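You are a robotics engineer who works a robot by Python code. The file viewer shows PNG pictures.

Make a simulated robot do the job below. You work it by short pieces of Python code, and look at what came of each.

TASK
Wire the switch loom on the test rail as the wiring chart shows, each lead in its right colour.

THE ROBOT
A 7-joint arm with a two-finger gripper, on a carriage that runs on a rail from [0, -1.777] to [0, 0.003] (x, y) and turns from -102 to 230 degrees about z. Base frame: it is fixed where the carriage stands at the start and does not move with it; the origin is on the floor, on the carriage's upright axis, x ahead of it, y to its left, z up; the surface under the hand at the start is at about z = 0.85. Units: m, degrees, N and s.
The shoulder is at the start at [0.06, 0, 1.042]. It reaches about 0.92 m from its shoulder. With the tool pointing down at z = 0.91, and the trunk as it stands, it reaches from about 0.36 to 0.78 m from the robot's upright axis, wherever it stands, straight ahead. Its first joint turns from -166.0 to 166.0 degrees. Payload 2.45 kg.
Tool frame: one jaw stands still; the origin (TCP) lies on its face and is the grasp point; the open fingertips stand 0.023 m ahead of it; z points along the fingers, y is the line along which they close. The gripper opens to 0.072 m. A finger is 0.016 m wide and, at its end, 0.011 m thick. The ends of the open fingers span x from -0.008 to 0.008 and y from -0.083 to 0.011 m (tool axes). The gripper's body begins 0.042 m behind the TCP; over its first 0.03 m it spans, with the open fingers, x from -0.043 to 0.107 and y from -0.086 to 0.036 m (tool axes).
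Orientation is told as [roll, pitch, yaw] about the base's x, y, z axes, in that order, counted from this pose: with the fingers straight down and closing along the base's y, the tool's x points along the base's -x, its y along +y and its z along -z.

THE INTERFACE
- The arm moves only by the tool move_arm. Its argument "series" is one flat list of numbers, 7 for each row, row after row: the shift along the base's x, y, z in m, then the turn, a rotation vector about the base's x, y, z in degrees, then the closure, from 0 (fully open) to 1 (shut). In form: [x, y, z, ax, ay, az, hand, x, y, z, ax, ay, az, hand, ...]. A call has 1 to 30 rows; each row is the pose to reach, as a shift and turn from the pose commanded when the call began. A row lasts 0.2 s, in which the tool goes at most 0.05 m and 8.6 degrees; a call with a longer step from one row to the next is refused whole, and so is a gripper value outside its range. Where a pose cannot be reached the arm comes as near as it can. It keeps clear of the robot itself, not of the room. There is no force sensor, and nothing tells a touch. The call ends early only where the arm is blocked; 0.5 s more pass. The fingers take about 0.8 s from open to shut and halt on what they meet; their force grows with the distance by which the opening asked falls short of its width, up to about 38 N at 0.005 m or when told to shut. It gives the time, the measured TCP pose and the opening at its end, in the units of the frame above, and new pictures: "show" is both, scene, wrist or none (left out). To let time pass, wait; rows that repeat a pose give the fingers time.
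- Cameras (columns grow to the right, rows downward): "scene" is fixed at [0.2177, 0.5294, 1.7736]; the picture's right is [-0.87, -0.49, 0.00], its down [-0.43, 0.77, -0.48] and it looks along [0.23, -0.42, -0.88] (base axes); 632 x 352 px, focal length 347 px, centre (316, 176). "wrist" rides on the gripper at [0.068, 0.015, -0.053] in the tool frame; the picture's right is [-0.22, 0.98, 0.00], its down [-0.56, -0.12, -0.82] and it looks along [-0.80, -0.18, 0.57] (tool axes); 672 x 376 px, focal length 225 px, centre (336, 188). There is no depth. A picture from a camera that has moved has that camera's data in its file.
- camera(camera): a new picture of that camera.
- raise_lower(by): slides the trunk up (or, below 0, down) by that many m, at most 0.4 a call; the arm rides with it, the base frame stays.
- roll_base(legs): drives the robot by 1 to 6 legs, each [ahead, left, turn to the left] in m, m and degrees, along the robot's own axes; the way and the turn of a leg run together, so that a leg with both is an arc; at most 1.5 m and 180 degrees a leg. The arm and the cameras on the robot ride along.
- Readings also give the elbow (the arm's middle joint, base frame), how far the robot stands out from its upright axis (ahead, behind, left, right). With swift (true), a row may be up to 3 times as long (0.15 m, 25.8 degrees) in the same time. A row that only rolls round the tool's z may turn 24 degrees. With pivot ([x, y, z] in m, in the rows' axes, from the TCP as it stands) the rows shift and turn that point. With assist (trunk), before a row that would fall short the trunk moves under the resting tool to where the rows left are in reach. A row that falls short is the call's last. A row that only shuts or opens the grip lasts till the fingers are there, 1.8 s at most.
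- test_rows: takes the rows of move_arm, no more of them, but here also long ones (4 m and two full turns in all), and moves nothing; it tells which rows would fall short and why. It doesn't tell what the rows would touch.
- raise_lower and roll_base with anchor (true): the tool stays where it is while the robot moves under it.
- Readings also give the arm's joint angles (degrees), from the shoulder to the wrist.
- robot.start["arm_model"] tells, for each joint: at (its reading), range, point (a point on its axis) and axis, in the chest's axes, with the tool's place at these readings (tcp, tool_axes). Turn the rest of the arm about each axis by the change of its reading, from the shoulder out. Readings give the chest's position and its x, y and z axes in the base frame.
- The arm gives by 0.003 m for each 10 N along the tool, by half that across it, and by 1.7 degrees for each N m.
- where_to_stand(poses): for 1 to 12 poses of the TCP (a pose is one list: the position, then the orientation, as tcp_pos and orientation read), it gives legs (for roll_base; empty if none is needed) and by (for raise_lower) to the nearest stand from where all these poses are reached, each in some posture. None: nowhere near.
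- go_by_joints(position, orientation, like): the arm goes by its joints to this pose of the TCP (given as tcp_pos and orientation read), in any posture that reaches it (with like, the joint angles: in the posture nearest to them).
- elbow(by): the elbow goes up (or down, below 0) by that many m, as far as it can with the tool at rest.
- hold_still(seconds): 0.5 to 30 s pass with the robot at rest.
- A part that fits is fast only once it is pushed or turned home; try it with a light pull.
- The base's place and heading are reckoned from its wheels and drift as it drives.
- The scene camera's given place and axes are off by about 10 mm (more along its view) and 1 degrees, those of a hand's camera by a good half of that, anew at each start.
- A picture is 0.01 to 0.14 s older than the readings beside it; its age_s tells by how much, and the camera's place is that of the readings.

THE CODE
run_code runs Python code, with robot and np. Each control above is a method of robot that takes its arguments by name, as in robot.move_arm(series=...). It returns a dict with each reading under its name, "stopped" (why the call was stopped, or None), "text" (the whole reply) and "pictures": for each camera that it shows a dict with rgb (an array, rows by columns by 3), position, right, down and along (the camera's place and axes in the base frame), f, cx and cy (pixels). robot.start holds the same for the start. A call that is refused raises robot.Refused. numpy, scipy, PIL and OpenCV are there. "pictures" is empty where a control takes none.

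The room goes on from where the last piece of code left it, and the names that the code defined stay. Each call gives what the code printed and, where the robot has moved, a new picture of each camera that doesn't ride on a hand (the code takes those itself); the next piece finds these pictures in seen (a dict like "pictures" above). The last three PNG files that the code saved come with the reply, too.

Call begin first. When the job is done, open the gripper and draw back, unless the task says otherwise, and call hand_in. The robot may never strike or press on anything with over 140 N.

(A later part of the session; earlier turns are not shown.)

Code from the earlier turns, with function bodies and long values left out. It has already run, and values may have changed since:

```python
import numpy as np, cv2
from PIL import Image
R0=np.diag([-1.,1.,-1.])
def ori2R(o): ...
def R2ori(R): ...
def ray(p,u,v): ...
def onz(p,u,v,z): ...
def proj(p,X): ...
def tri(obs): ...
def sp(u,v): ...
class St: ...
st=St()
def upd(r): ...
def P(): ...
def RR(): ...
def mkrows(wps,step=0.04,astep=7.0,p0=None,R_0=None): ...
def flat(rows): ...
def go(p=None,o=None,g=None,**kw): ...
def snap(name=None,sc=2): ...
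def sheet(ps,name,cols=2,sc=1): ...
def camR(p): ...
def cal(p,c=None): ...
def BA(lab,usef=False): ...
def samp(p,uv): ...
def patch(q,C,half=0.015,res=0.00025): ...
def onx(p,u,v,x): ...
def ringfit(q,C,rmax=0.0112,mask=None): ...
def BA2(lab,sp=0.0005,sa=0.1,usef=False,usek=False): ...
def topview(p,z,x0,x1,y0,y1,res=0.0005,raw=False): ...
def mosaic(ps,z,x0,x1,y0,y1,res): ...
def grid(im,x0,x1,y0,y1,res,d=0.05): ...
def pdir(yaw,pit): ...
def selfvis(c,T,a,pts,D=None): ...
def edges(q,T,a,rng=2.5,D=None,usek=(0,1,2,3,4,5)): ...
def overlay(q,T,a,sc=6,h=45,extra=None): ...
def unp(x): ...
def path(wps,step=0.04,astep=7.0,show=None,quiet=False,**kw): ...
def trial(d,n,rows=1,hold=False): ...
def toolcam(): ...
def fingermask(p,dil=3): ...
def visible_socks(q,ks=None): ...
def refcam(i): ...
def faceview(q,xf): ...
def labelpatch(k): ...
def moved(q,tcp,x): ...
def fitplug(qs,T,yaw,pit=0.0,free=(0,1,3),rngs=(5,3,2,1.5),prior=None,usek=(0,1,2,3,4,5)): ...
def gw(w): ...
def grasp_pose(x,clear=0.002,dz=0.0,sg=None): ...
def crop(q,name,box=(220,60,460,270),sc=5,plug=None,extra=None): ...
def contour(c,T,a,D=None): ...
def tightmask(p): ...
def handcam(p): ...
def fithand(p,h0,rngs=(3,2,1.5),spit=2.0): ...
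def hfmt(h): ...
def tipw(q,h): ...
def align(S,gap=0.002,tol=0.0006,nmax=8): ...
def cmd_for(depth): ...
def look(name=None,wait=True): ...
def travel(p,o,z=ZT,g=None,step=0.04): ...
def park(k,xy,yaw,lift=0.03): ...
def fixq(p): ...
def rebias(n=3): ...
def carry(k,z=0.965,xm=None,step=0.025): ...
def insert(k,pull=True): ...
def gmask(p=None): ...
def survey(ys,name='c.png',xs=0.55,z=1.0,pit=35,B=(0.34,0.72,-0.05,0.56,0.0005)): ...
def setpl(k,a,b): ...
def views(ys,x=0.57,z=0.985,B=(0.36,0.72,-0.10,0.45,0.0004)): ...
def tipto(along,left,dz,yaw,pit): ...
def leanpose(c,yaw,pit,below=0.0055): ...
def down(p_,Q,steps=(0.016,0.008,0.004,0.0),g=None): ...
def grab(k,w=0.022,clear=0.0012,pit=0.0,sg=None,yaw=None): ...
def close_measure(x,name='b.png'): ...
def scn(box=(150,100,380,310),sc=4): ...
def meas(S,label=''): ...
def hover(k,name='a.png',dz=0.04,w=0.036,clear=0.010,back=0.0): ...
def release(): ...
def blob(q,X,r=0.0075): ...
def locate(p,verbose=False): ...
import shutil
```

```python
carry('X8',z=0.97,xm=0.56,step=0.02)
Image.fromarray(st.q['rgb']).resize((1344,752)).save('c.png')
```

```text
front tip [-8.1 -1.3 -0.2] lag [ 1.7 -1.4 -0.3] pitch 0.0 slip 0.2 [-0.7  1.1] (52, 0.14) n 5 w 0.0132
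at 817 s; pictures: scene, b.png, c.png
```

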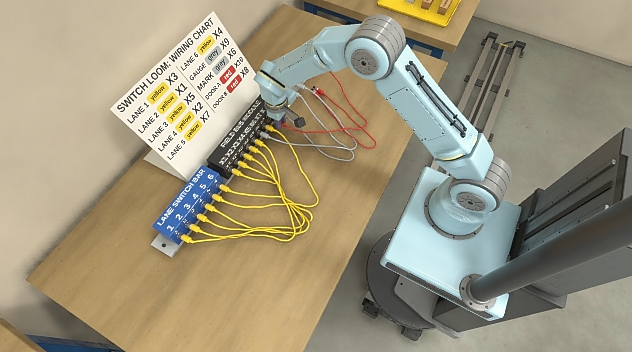

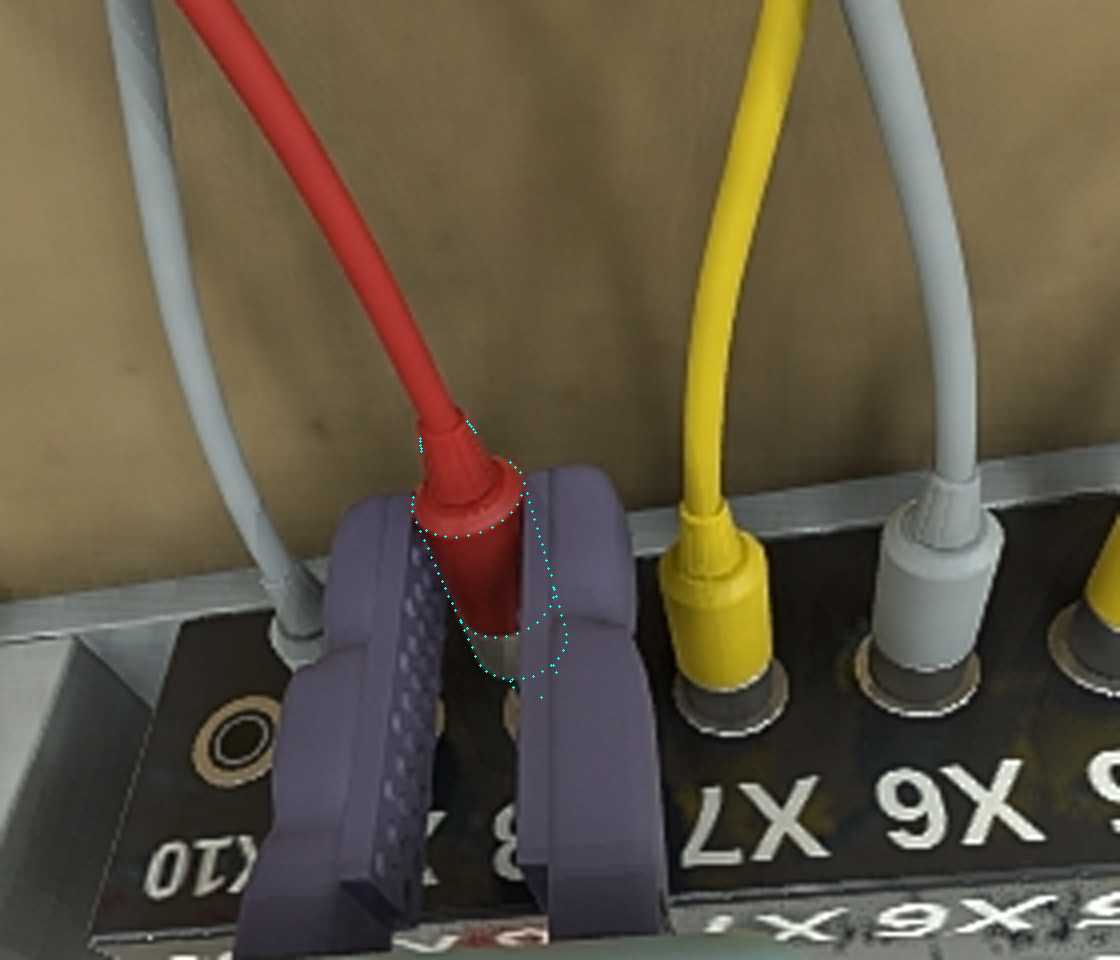

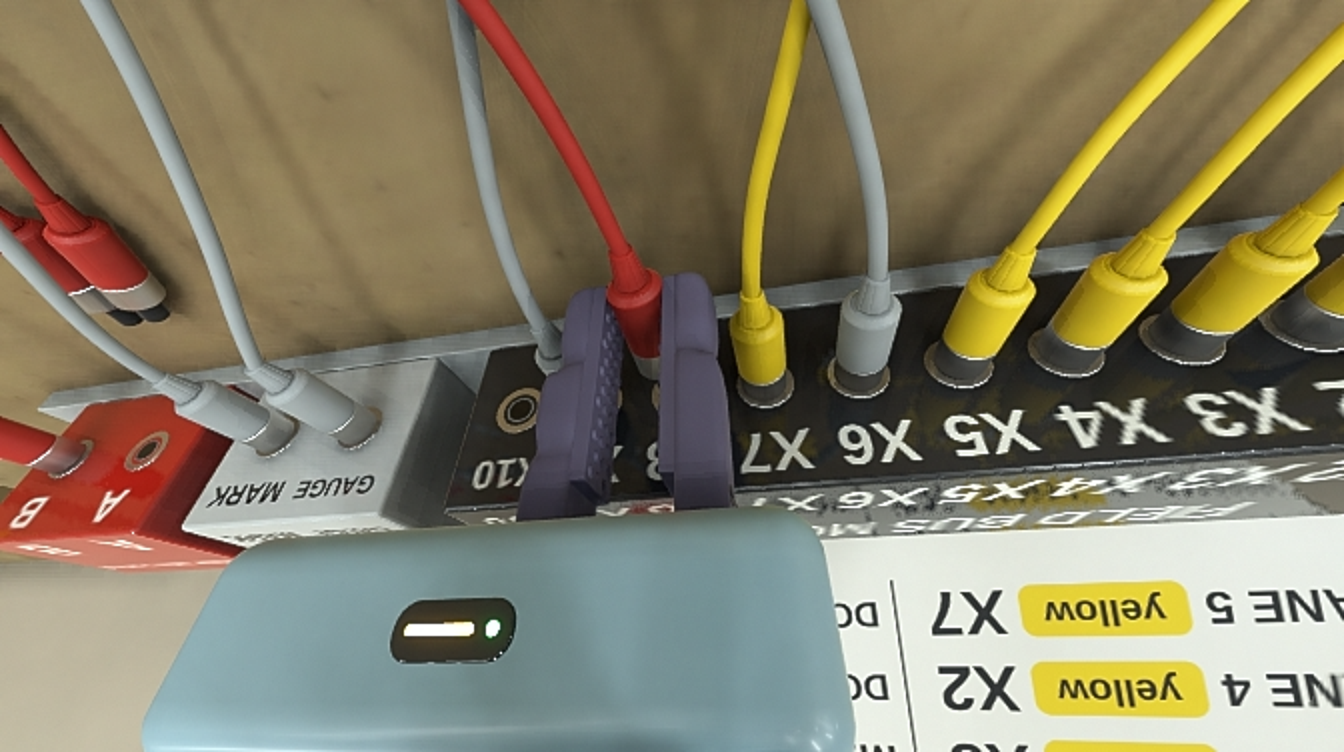

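```python
insert('X8')
views([-0.10,-0.29],x=0.53,B=(0.36,0.72,-0.38,0.0,0.0003))
```

```text
start tip [-8.2 -1.3 -0.2] lag [ 1.6 -1.4 -0.2] pitch 0.0 slip 0.2 [-0.7  0.9] (52, 0.14) n 5 w 0.0132
  align tip [-7.   0.7 -0.4] lag [ 0.7 -0.7 -0.7] pitch -0.1 slip 0.1 [-0.8  0.6] (52, 0.14) n 5 w 0.0132
  align tip [-4.6  0.9  0.2] lag [ 0.6 -0.2 -0.2] pitch 0.0 slip 0.1 [-0.7  0.7] (52, 0.15) n 5 w 0.0132
  align tip [-3.7 -0.1 -0.2] lag [ 0.3 -0.8 -0.6] pitch 0.0 slip 0.1 [-0.7  0.7] (52, 0.18) n 5 w 0.0132
  in4 tip [2.3 0.3 0. ] lag [-1.4 -0.3 -0.3] pitch 0.1 slip 0.1 [-1.  -0.1] (51, 0.25) n 5 w 0.0132
  in18 tip [12.2  0.2 -0.1] lag [-5.2 -0.3 -0.1] pitch 0.8 slip 0.7 [-0.5  1.6] (51, 0.34) n 7 w 0.0132
  pull tip [12.3  0.2  0. ] lag [ 2.2 -0.4 -0.6] pitch -0.4 slip 0.7 [-0.3  1.9] (51, 0.3) n 7 w 0.0132
  rest tip [12.3  0.2  0. ] lag [-0.1 -0.3 -0.3] pitch 0.1 slip 0.8 [-0.1  2.1] (51, 0.25) n 7 w 0.0132
X8 done
at 835 s; pictures: scene, b.png, a.png, c.png
```

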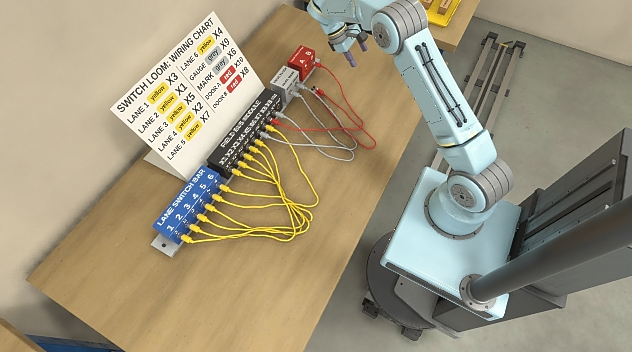

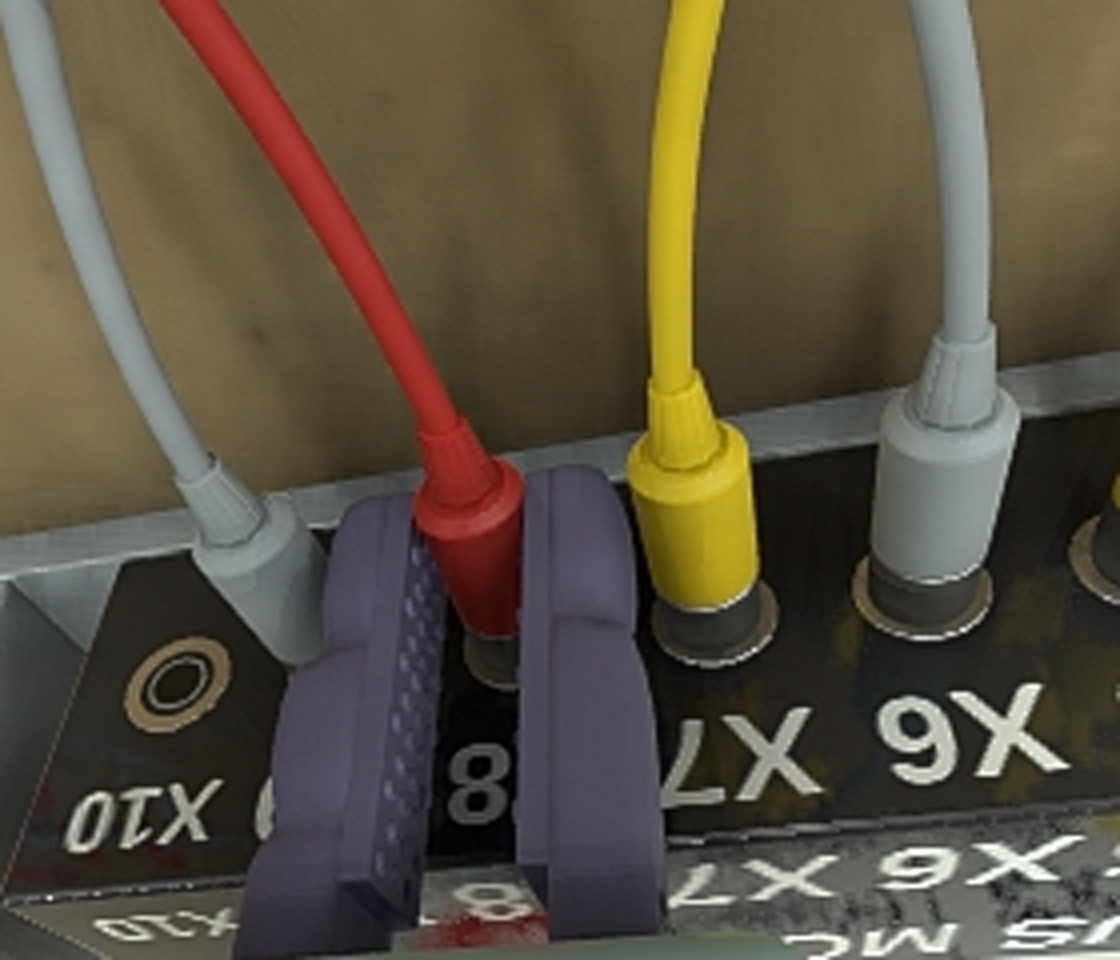

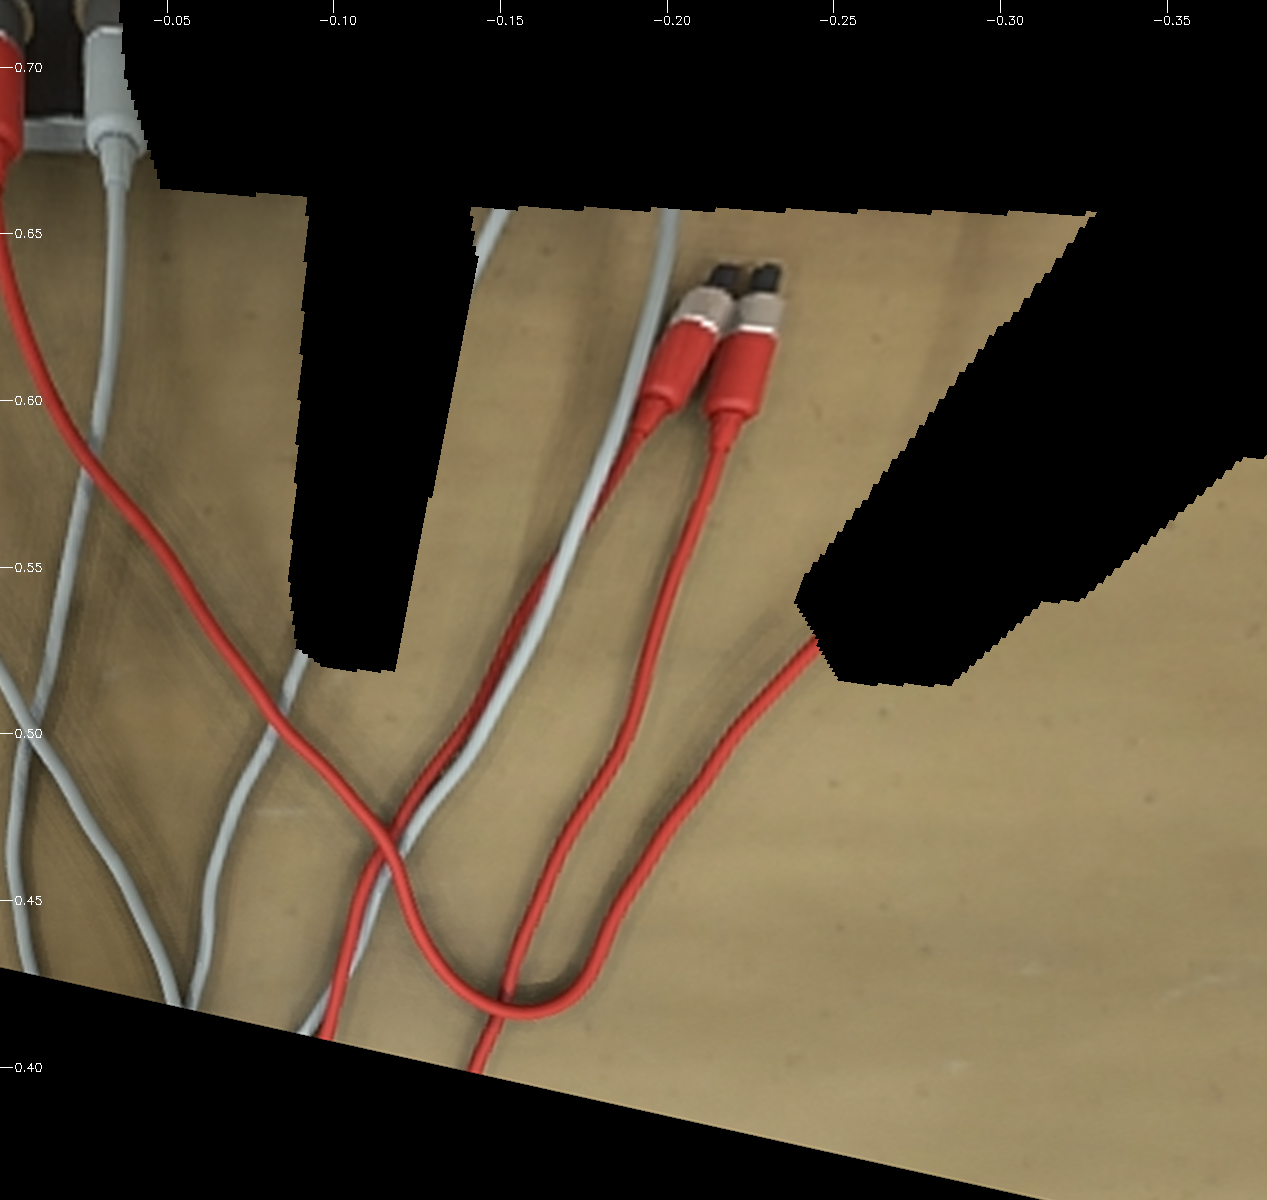

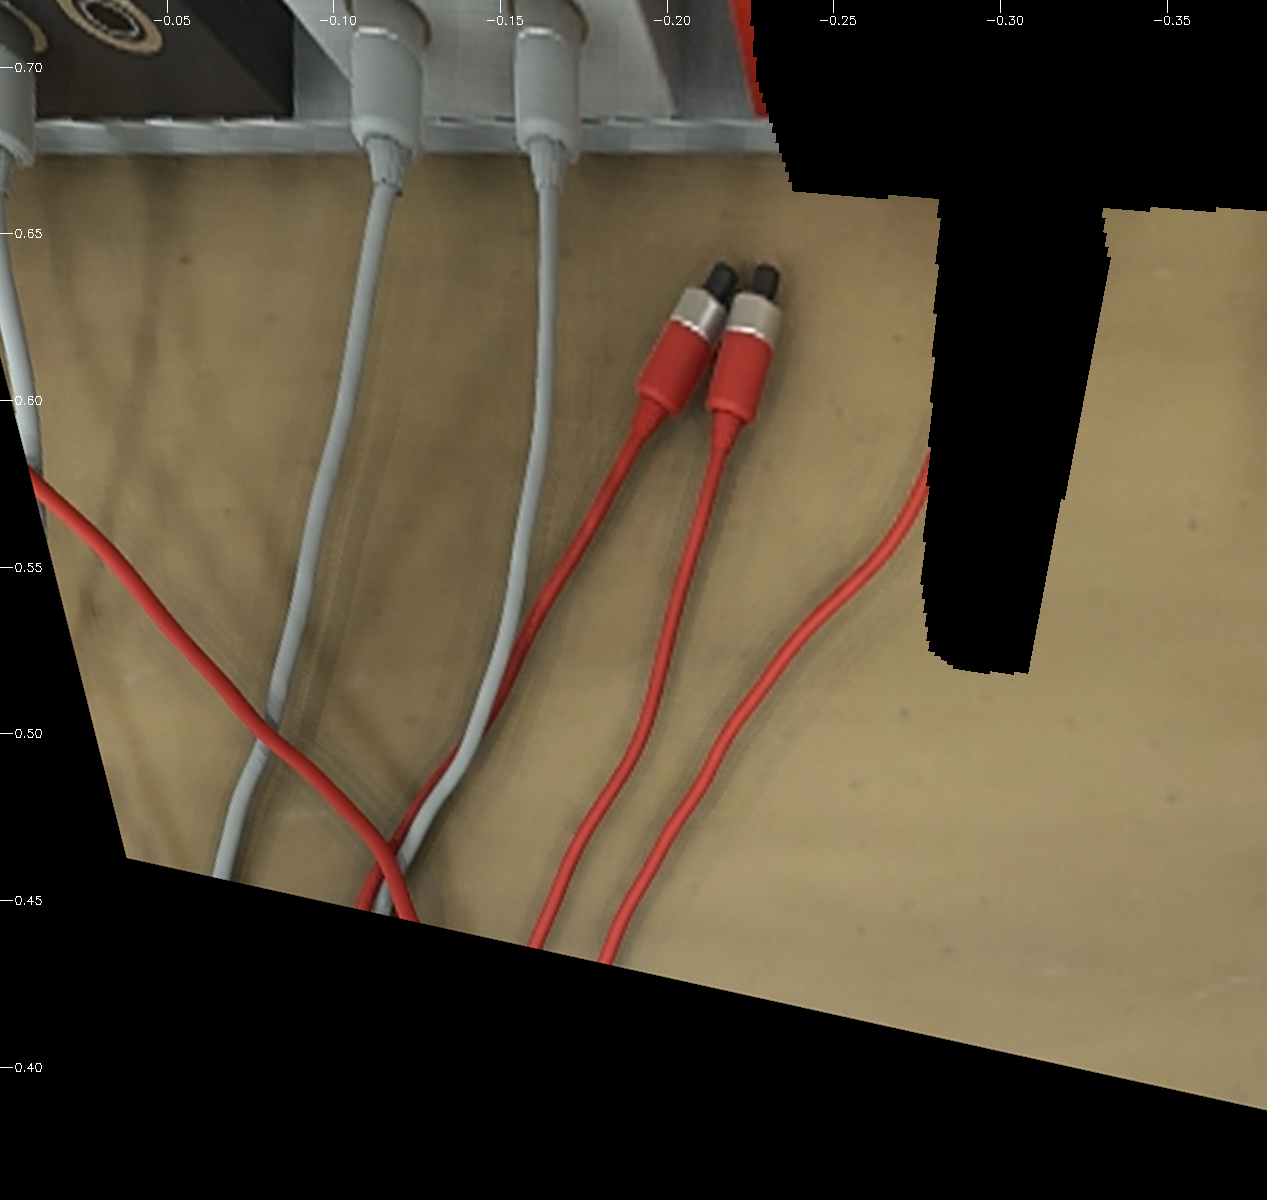

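```python
setpl('R1a',(727,266),(655,402)); setpl('R1b',(768,266),(730,415))
c=np.array([0.570,-0.2105,0.0]); yw=-16; n=np.array([-np.sin(np.radians(yw)),np.cos(np.radians(yw)),0])
pc=c+n*0.0055; pc[2]=0.8757
go([0.56,-0.22,0.975],[0,0,yw],g=gw(0.014),quiet=True)
go(pc+[0,0,0.03],[0,0,yw],quiet=True)
q=look(); print(q['ttcp']-st.cp,q['n'])
crop(q,'a.png',box=(200,0,480,220),sc=4,extra=np.array([[c[0],c[1],0.854],[pc[0],pc[1],0.852]]))
```

```text
R1a [ 0.6382 -0.2183] -28.6 (204, 0.41)
R1b [ 0.6382 -0.23  ] -14.9 (202, 0.19)
[-0.0009  0.0004 -0.0013] 4
at 837 s; pictures: scene, a.png
```

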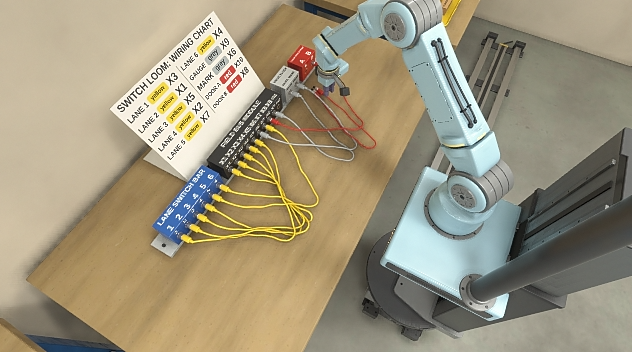

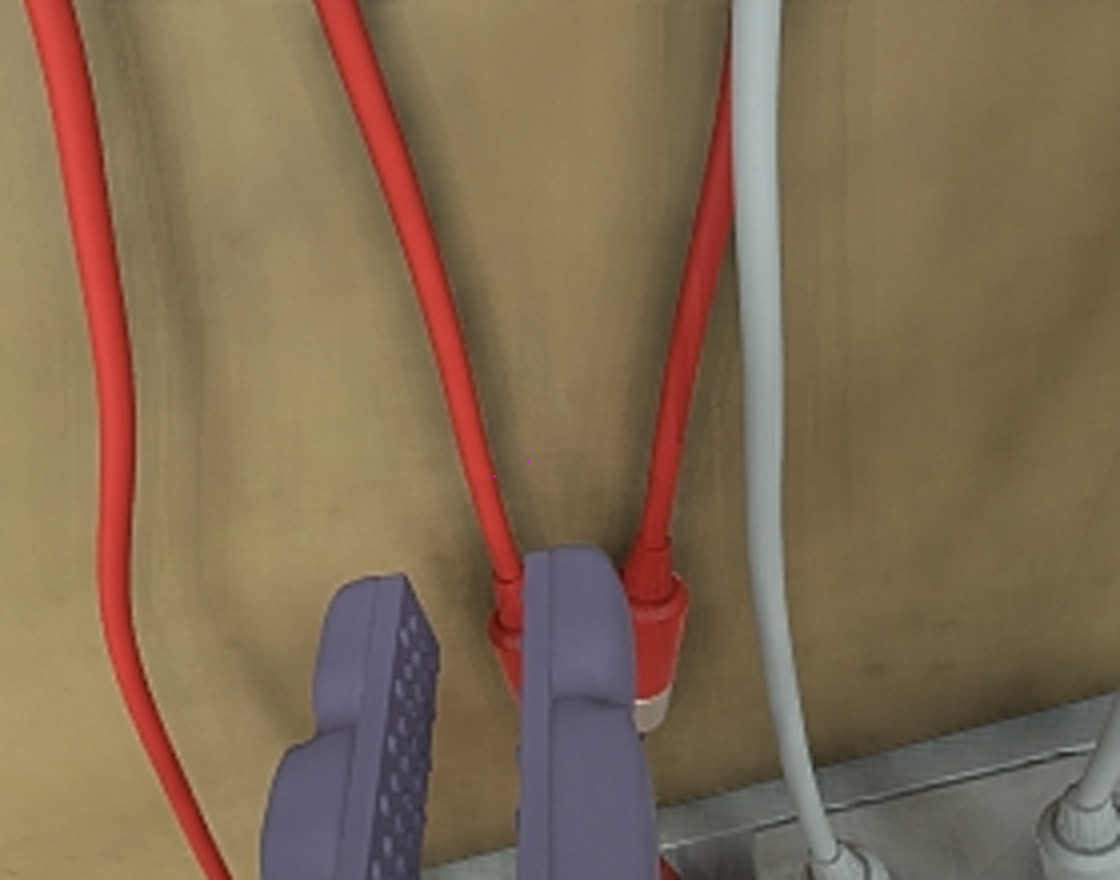

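```python
pc2=pc+[0.001,-0.001,0.0012]
down(pc2,ori2R([0,0,yw]),steps=(0.014,0.006,0.0))
q=look(); print(q['ttcp'],q['n']); crop(q,'a.png',box=(230,50,430,230),sc=4)
go(g=1.0,quiet=True); q=look(); print(st.r['grip_width']); crop(q,'b.png',box=(230,50,430,230),sc=4)
```

```text
[ 0.5712 -0.2067  0.8766] 2
0.0032
at 842 s; pictures: scene, a.png, b.png
```

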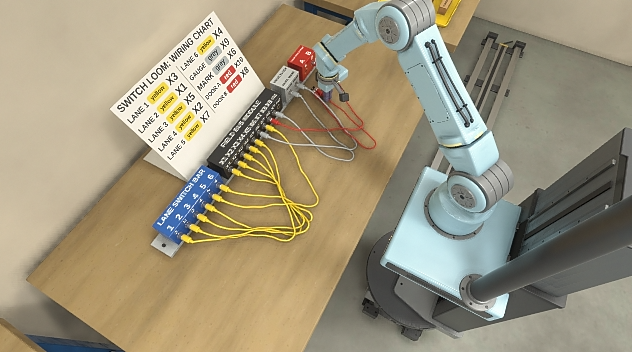

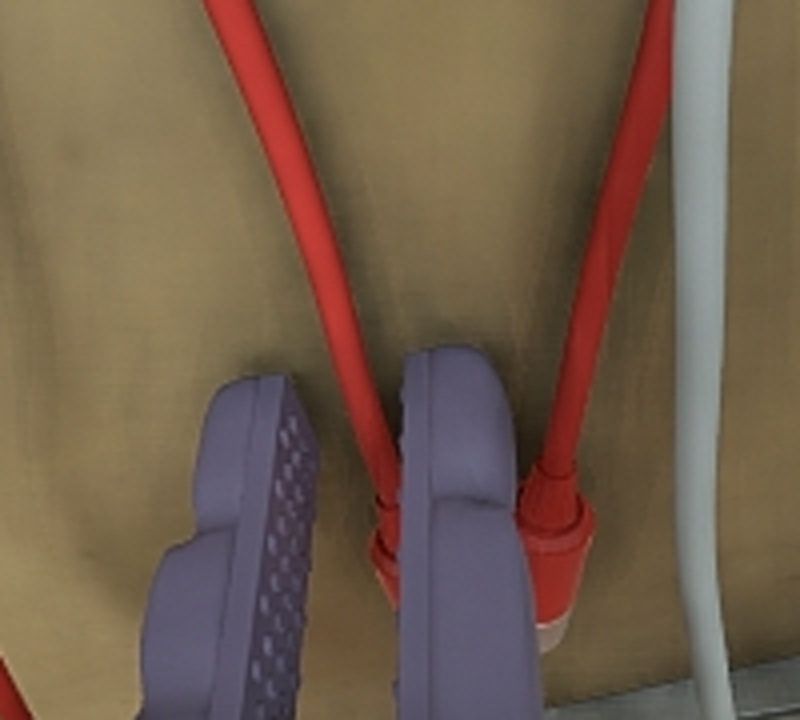

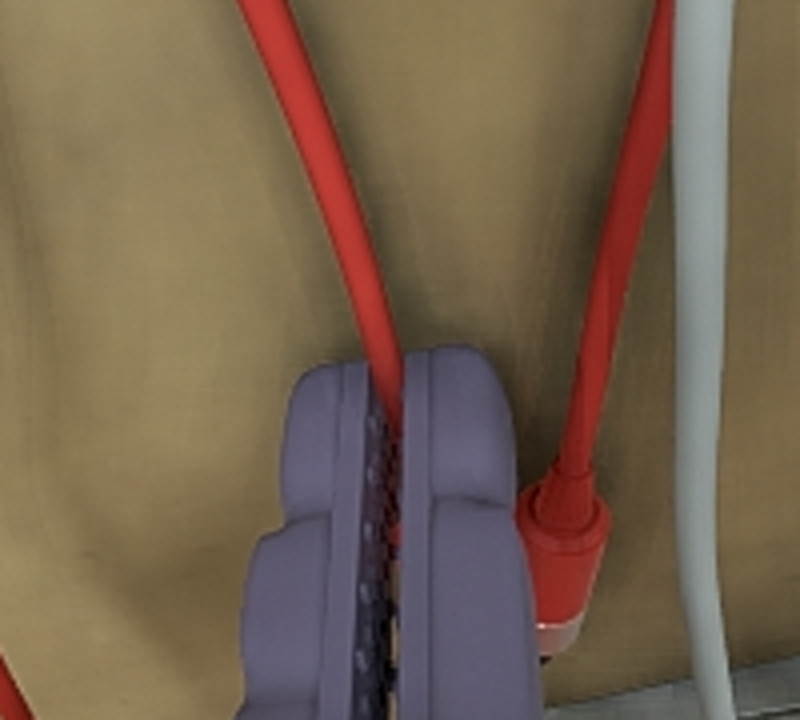

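```python
p0=st.cp.copy()
go(p0+[-0.002,-0.012,0.001],[0,0,-17],step=0.004,quiet=True)
go(p0+[-0.008,-0.033,0.001],[0,0,-15],step=0.004,quiet=True)
q=look(); crop(q,'b.png',box=(200,20,500,260),sc=4)
```

```text
at 846 s; pictures: scene, b.png
```

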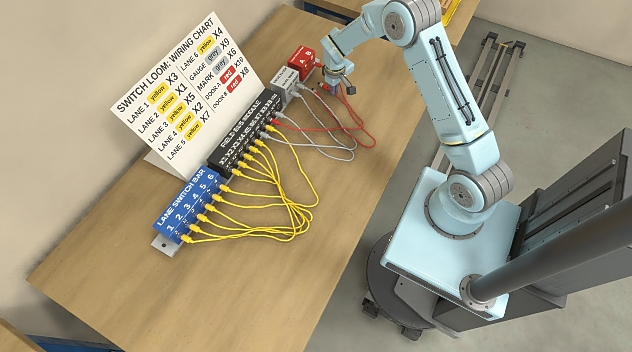

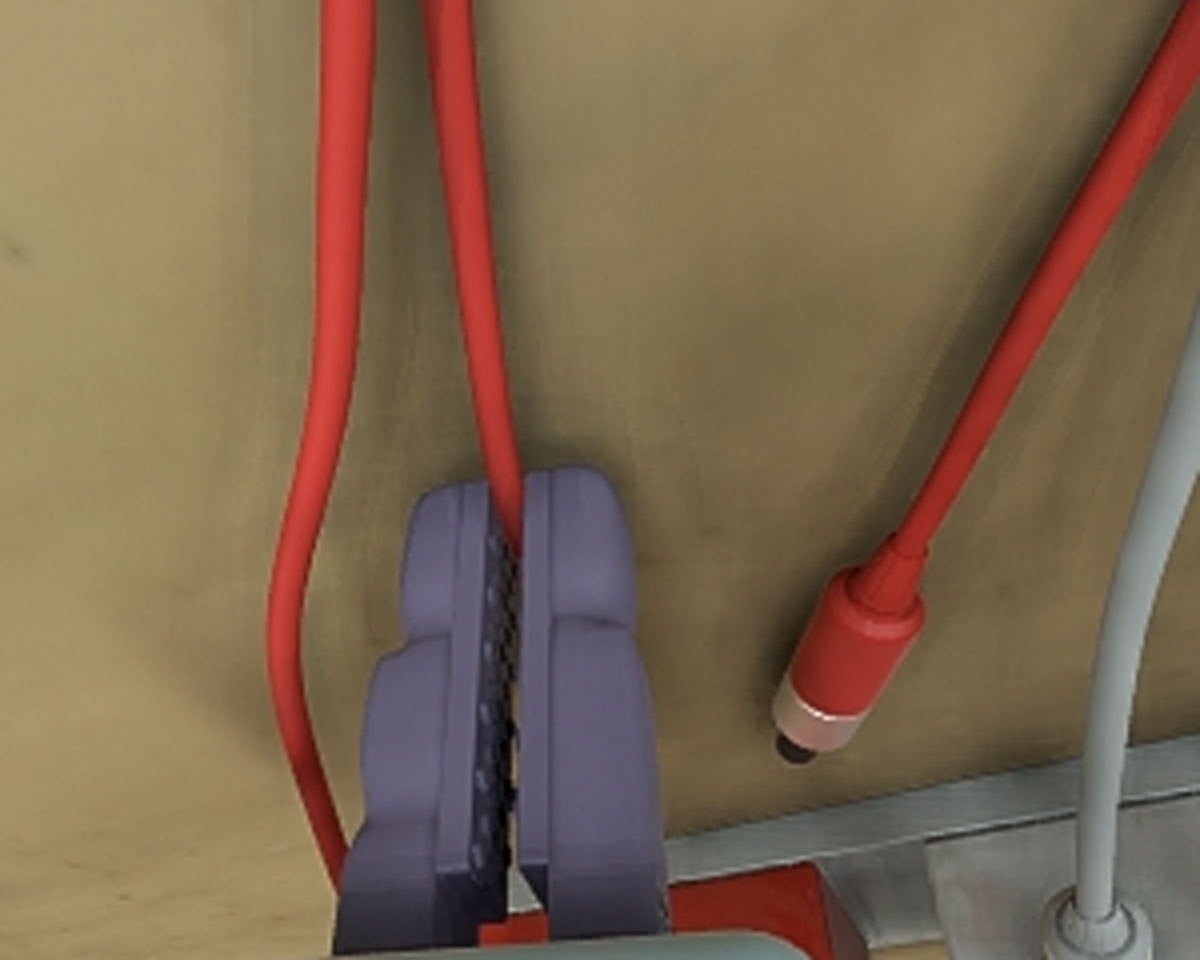

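```python
go(g=gw(0.010),quiet=True); go(st.cp+n*0.0015,quiet=True); go(st.cp+[0,0,0.04],step=0.01,quiet=True)
views([-0.16,-0.32],x=0.55,B=(0.40,0.72,-0.36,-0.06,0.00025))
```

```text
at 853 s; pictures: scene, a.png, c.png
```

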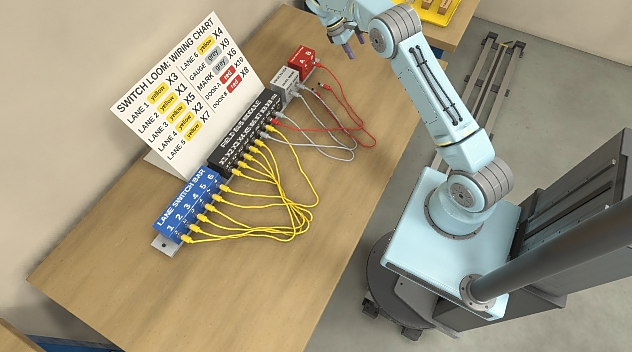

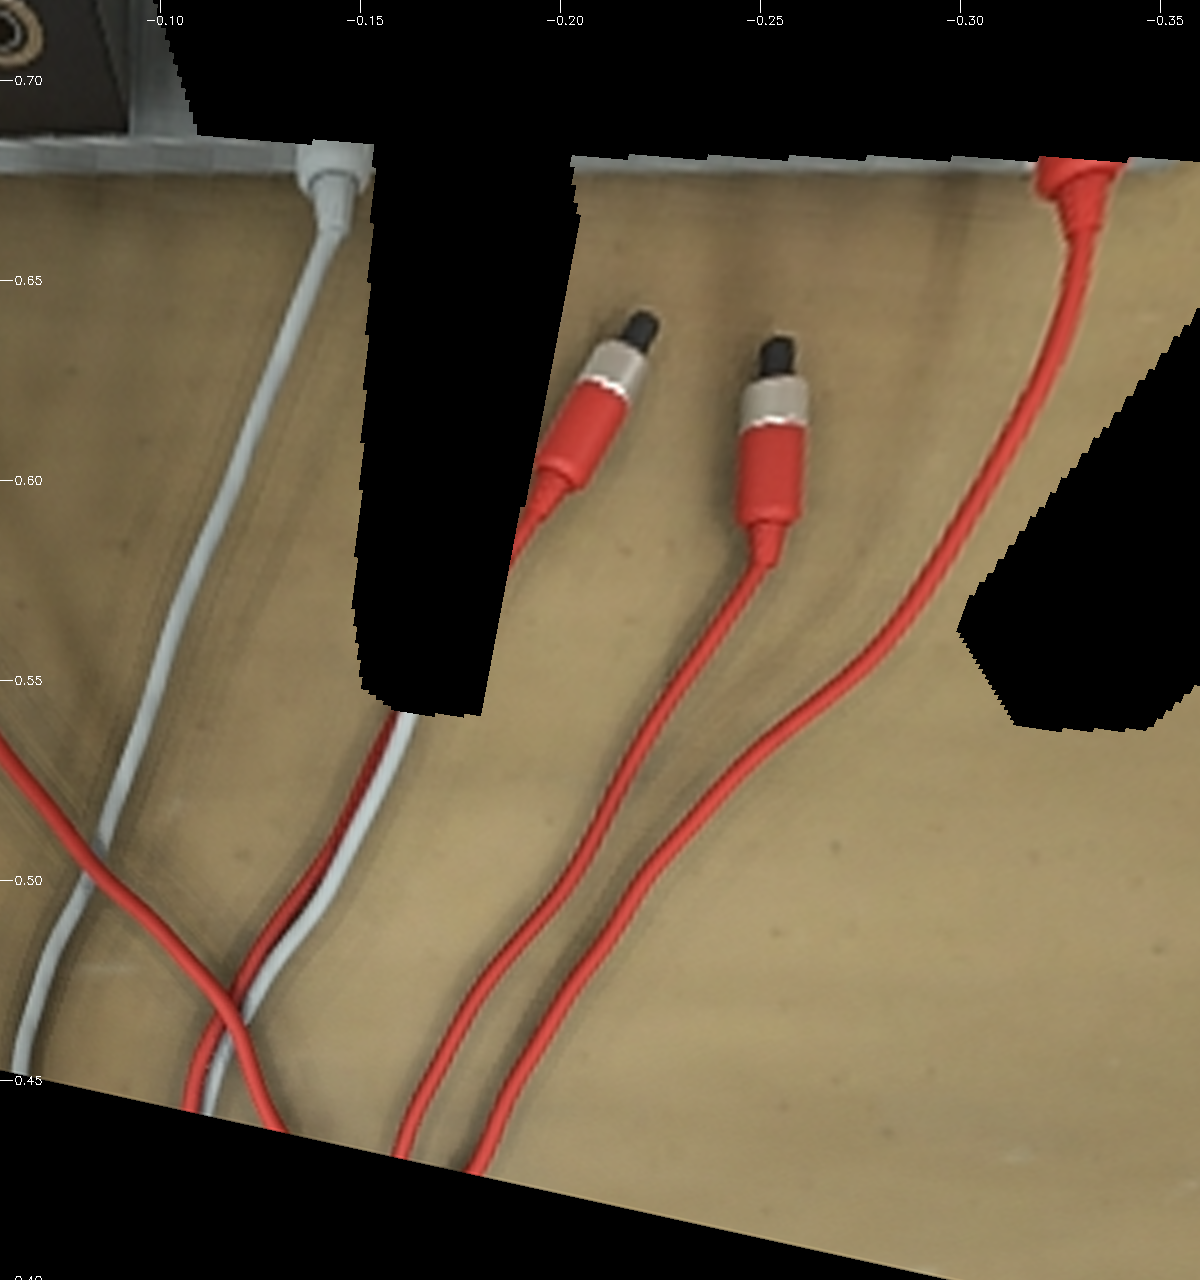

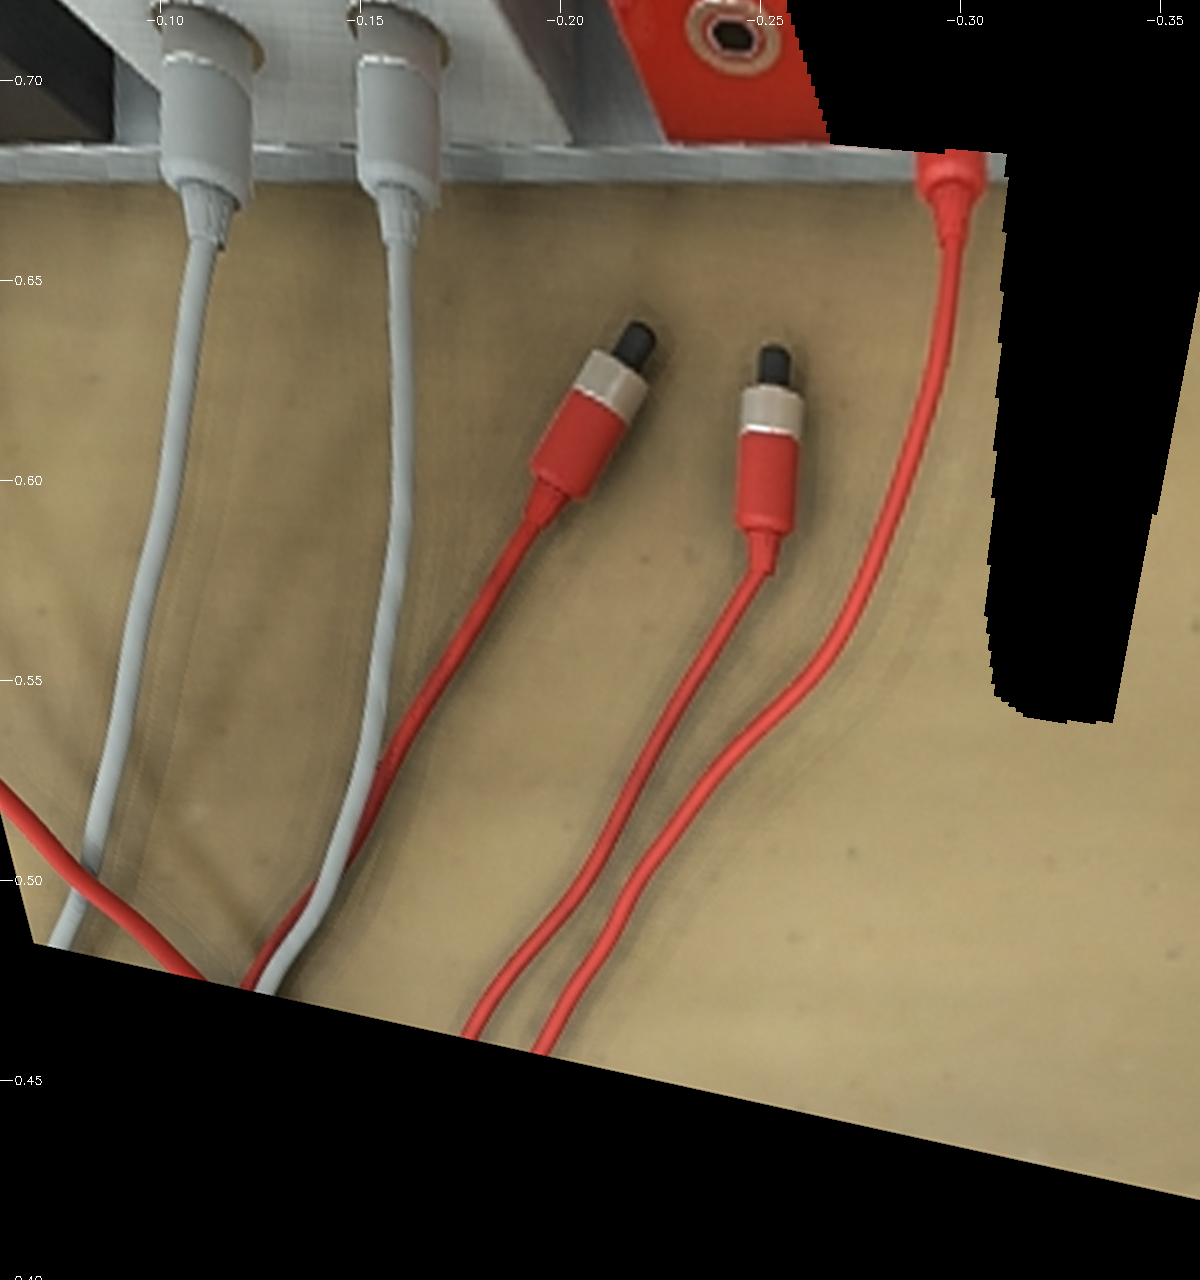

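```python
setpl('R1a',(646,318),(558,484)); setpl('R1b',(776,341),(766,526))
go([0.58,-0.21,0.98],[0,0,-25],g=gw(0.02),quiet=True)
hover('R1a',w=0.02,dz=0.05,clear=-0.002,back=0.003)
Image.fromarray(st.q['rgb']).resize((1344,752)).save('c.png')
```

```text
R1a [ 0.6375 -0.2201] -29.8 (204, 0.19)
R1b [ 0.6319 -0.253 ] -3.5 (202, 0.28)
hover R1a moved [-0.3  0.2] 0.1 (80, 0.17) n 2
at 856 s; pictures: scene, a.png, c.png
```

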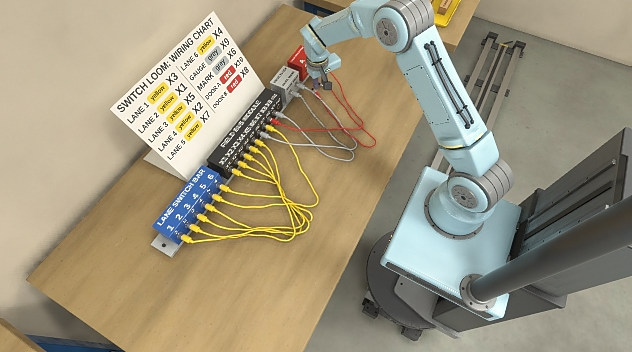

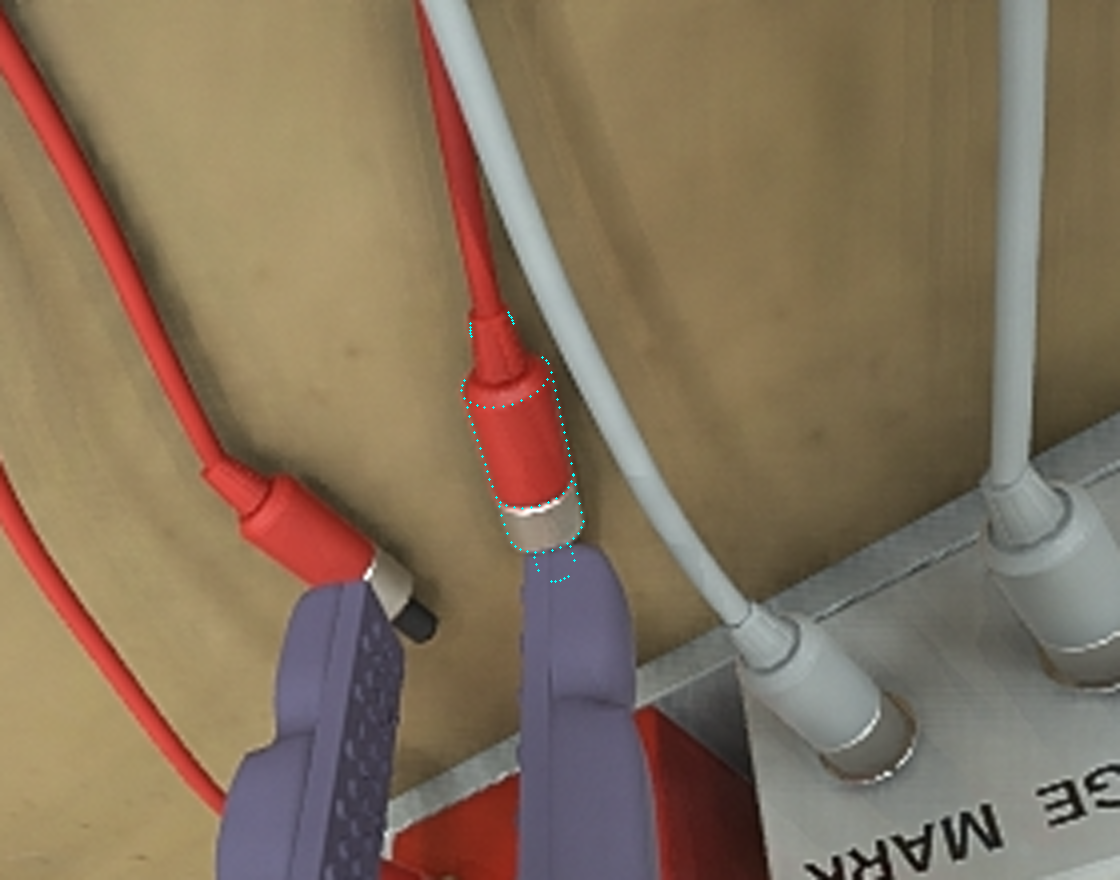

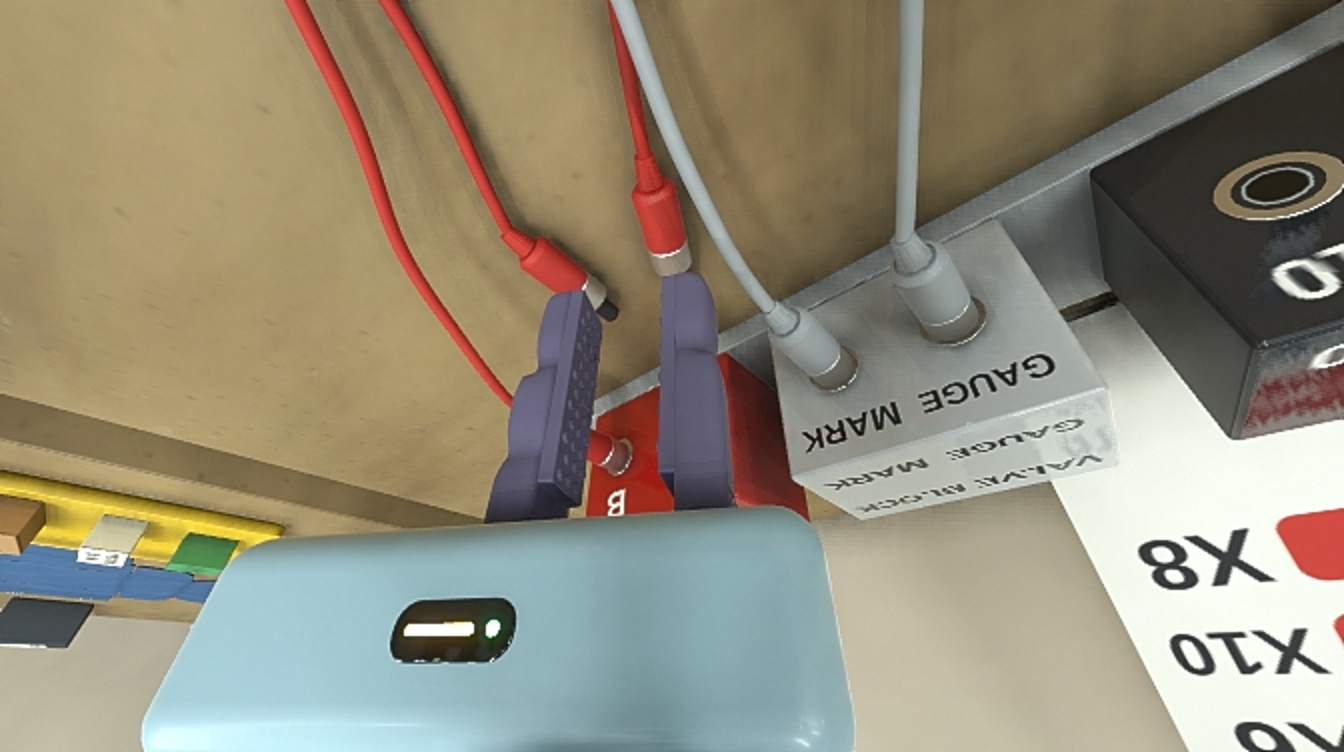

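```python
go(st.cp+[0,0,-0.02],step=0.008,quiet=True)
grab('R1a',w=0.02,clear=0.0012,sg=0.034)
```

```text
down [-0.4 -1.1 -0.6] dyaw -0.3 (66, 0.16) n 2
 held tip [ 34.3  -5.7 -18.8] mm yaw 0.0 pit 0.0 (52, 0.31) w 0.0136
at 863 s; pictures: scene, b.png
```

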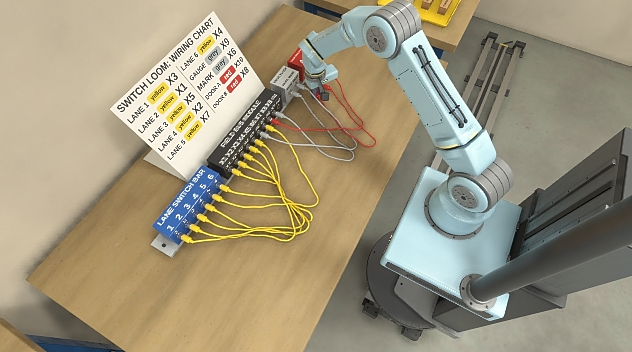

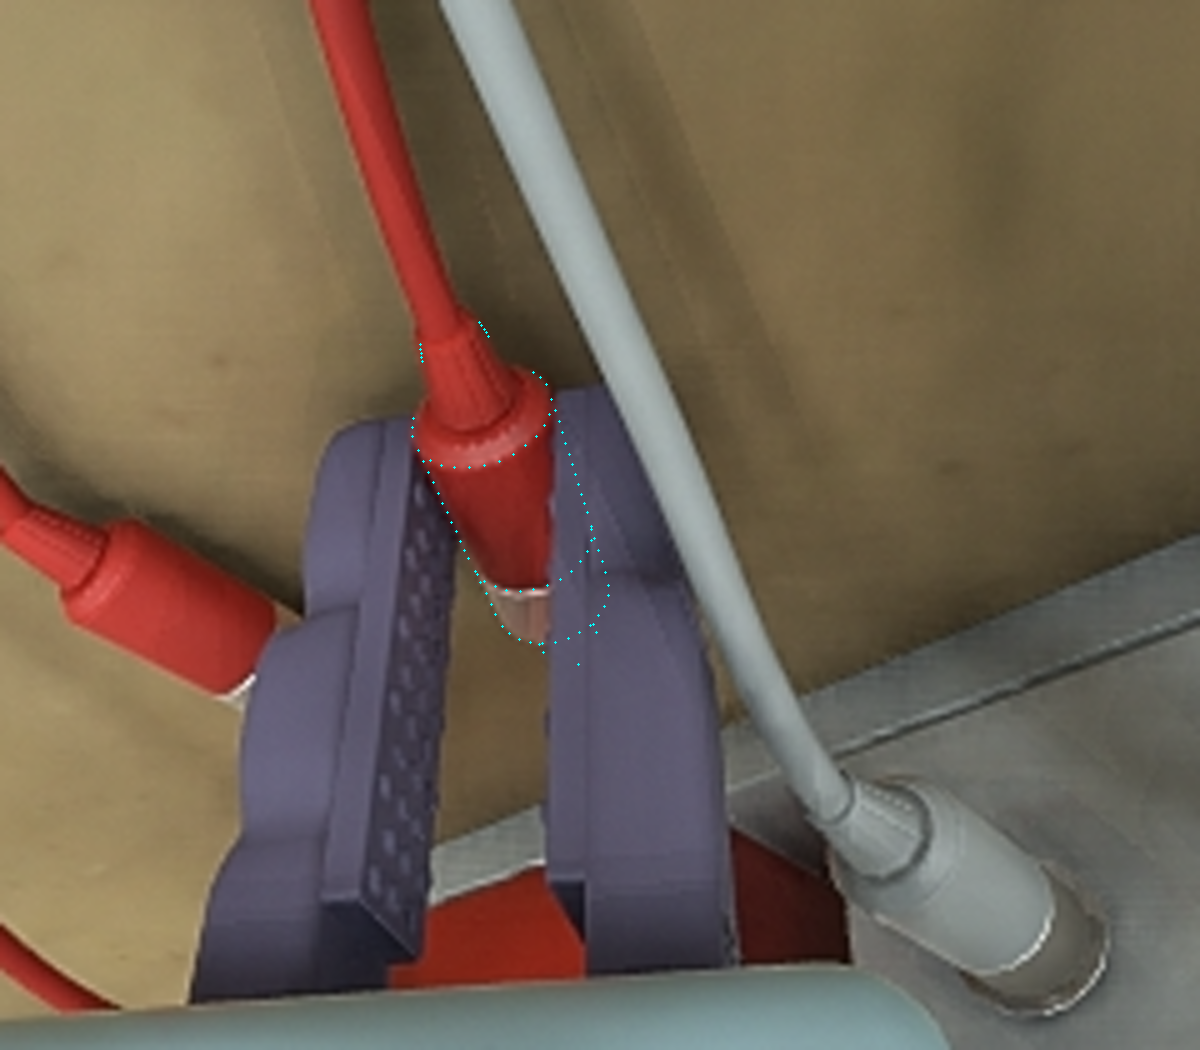

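```python
p0=st.cp.copy()
path([(p0+[-0.002,-0.004,0.012],st.cR,1.0,0.006),(p0+[-0.010,-0.006,0.04],st.cR,1.0,0.01),([0.595,-0.20,0.948],ori2R([0,0,-15]),1.0,0.012),([0.595,-0.12,0.948],R0,1.0,0.012)],quiet=True)
q=look(); Image.fromarray(q['rgb']).resize((1344,752)).save('c.png'); print(st.r['grip_width'],q['ttcp']-st.cp)
Image.fromarray(scn((240,40,420,190),6)).save('a.png')
```

```text
0.0136 [0.0009 0.0013 0.0013]
at 867 s; pictures: scene, c.png, a.png
```

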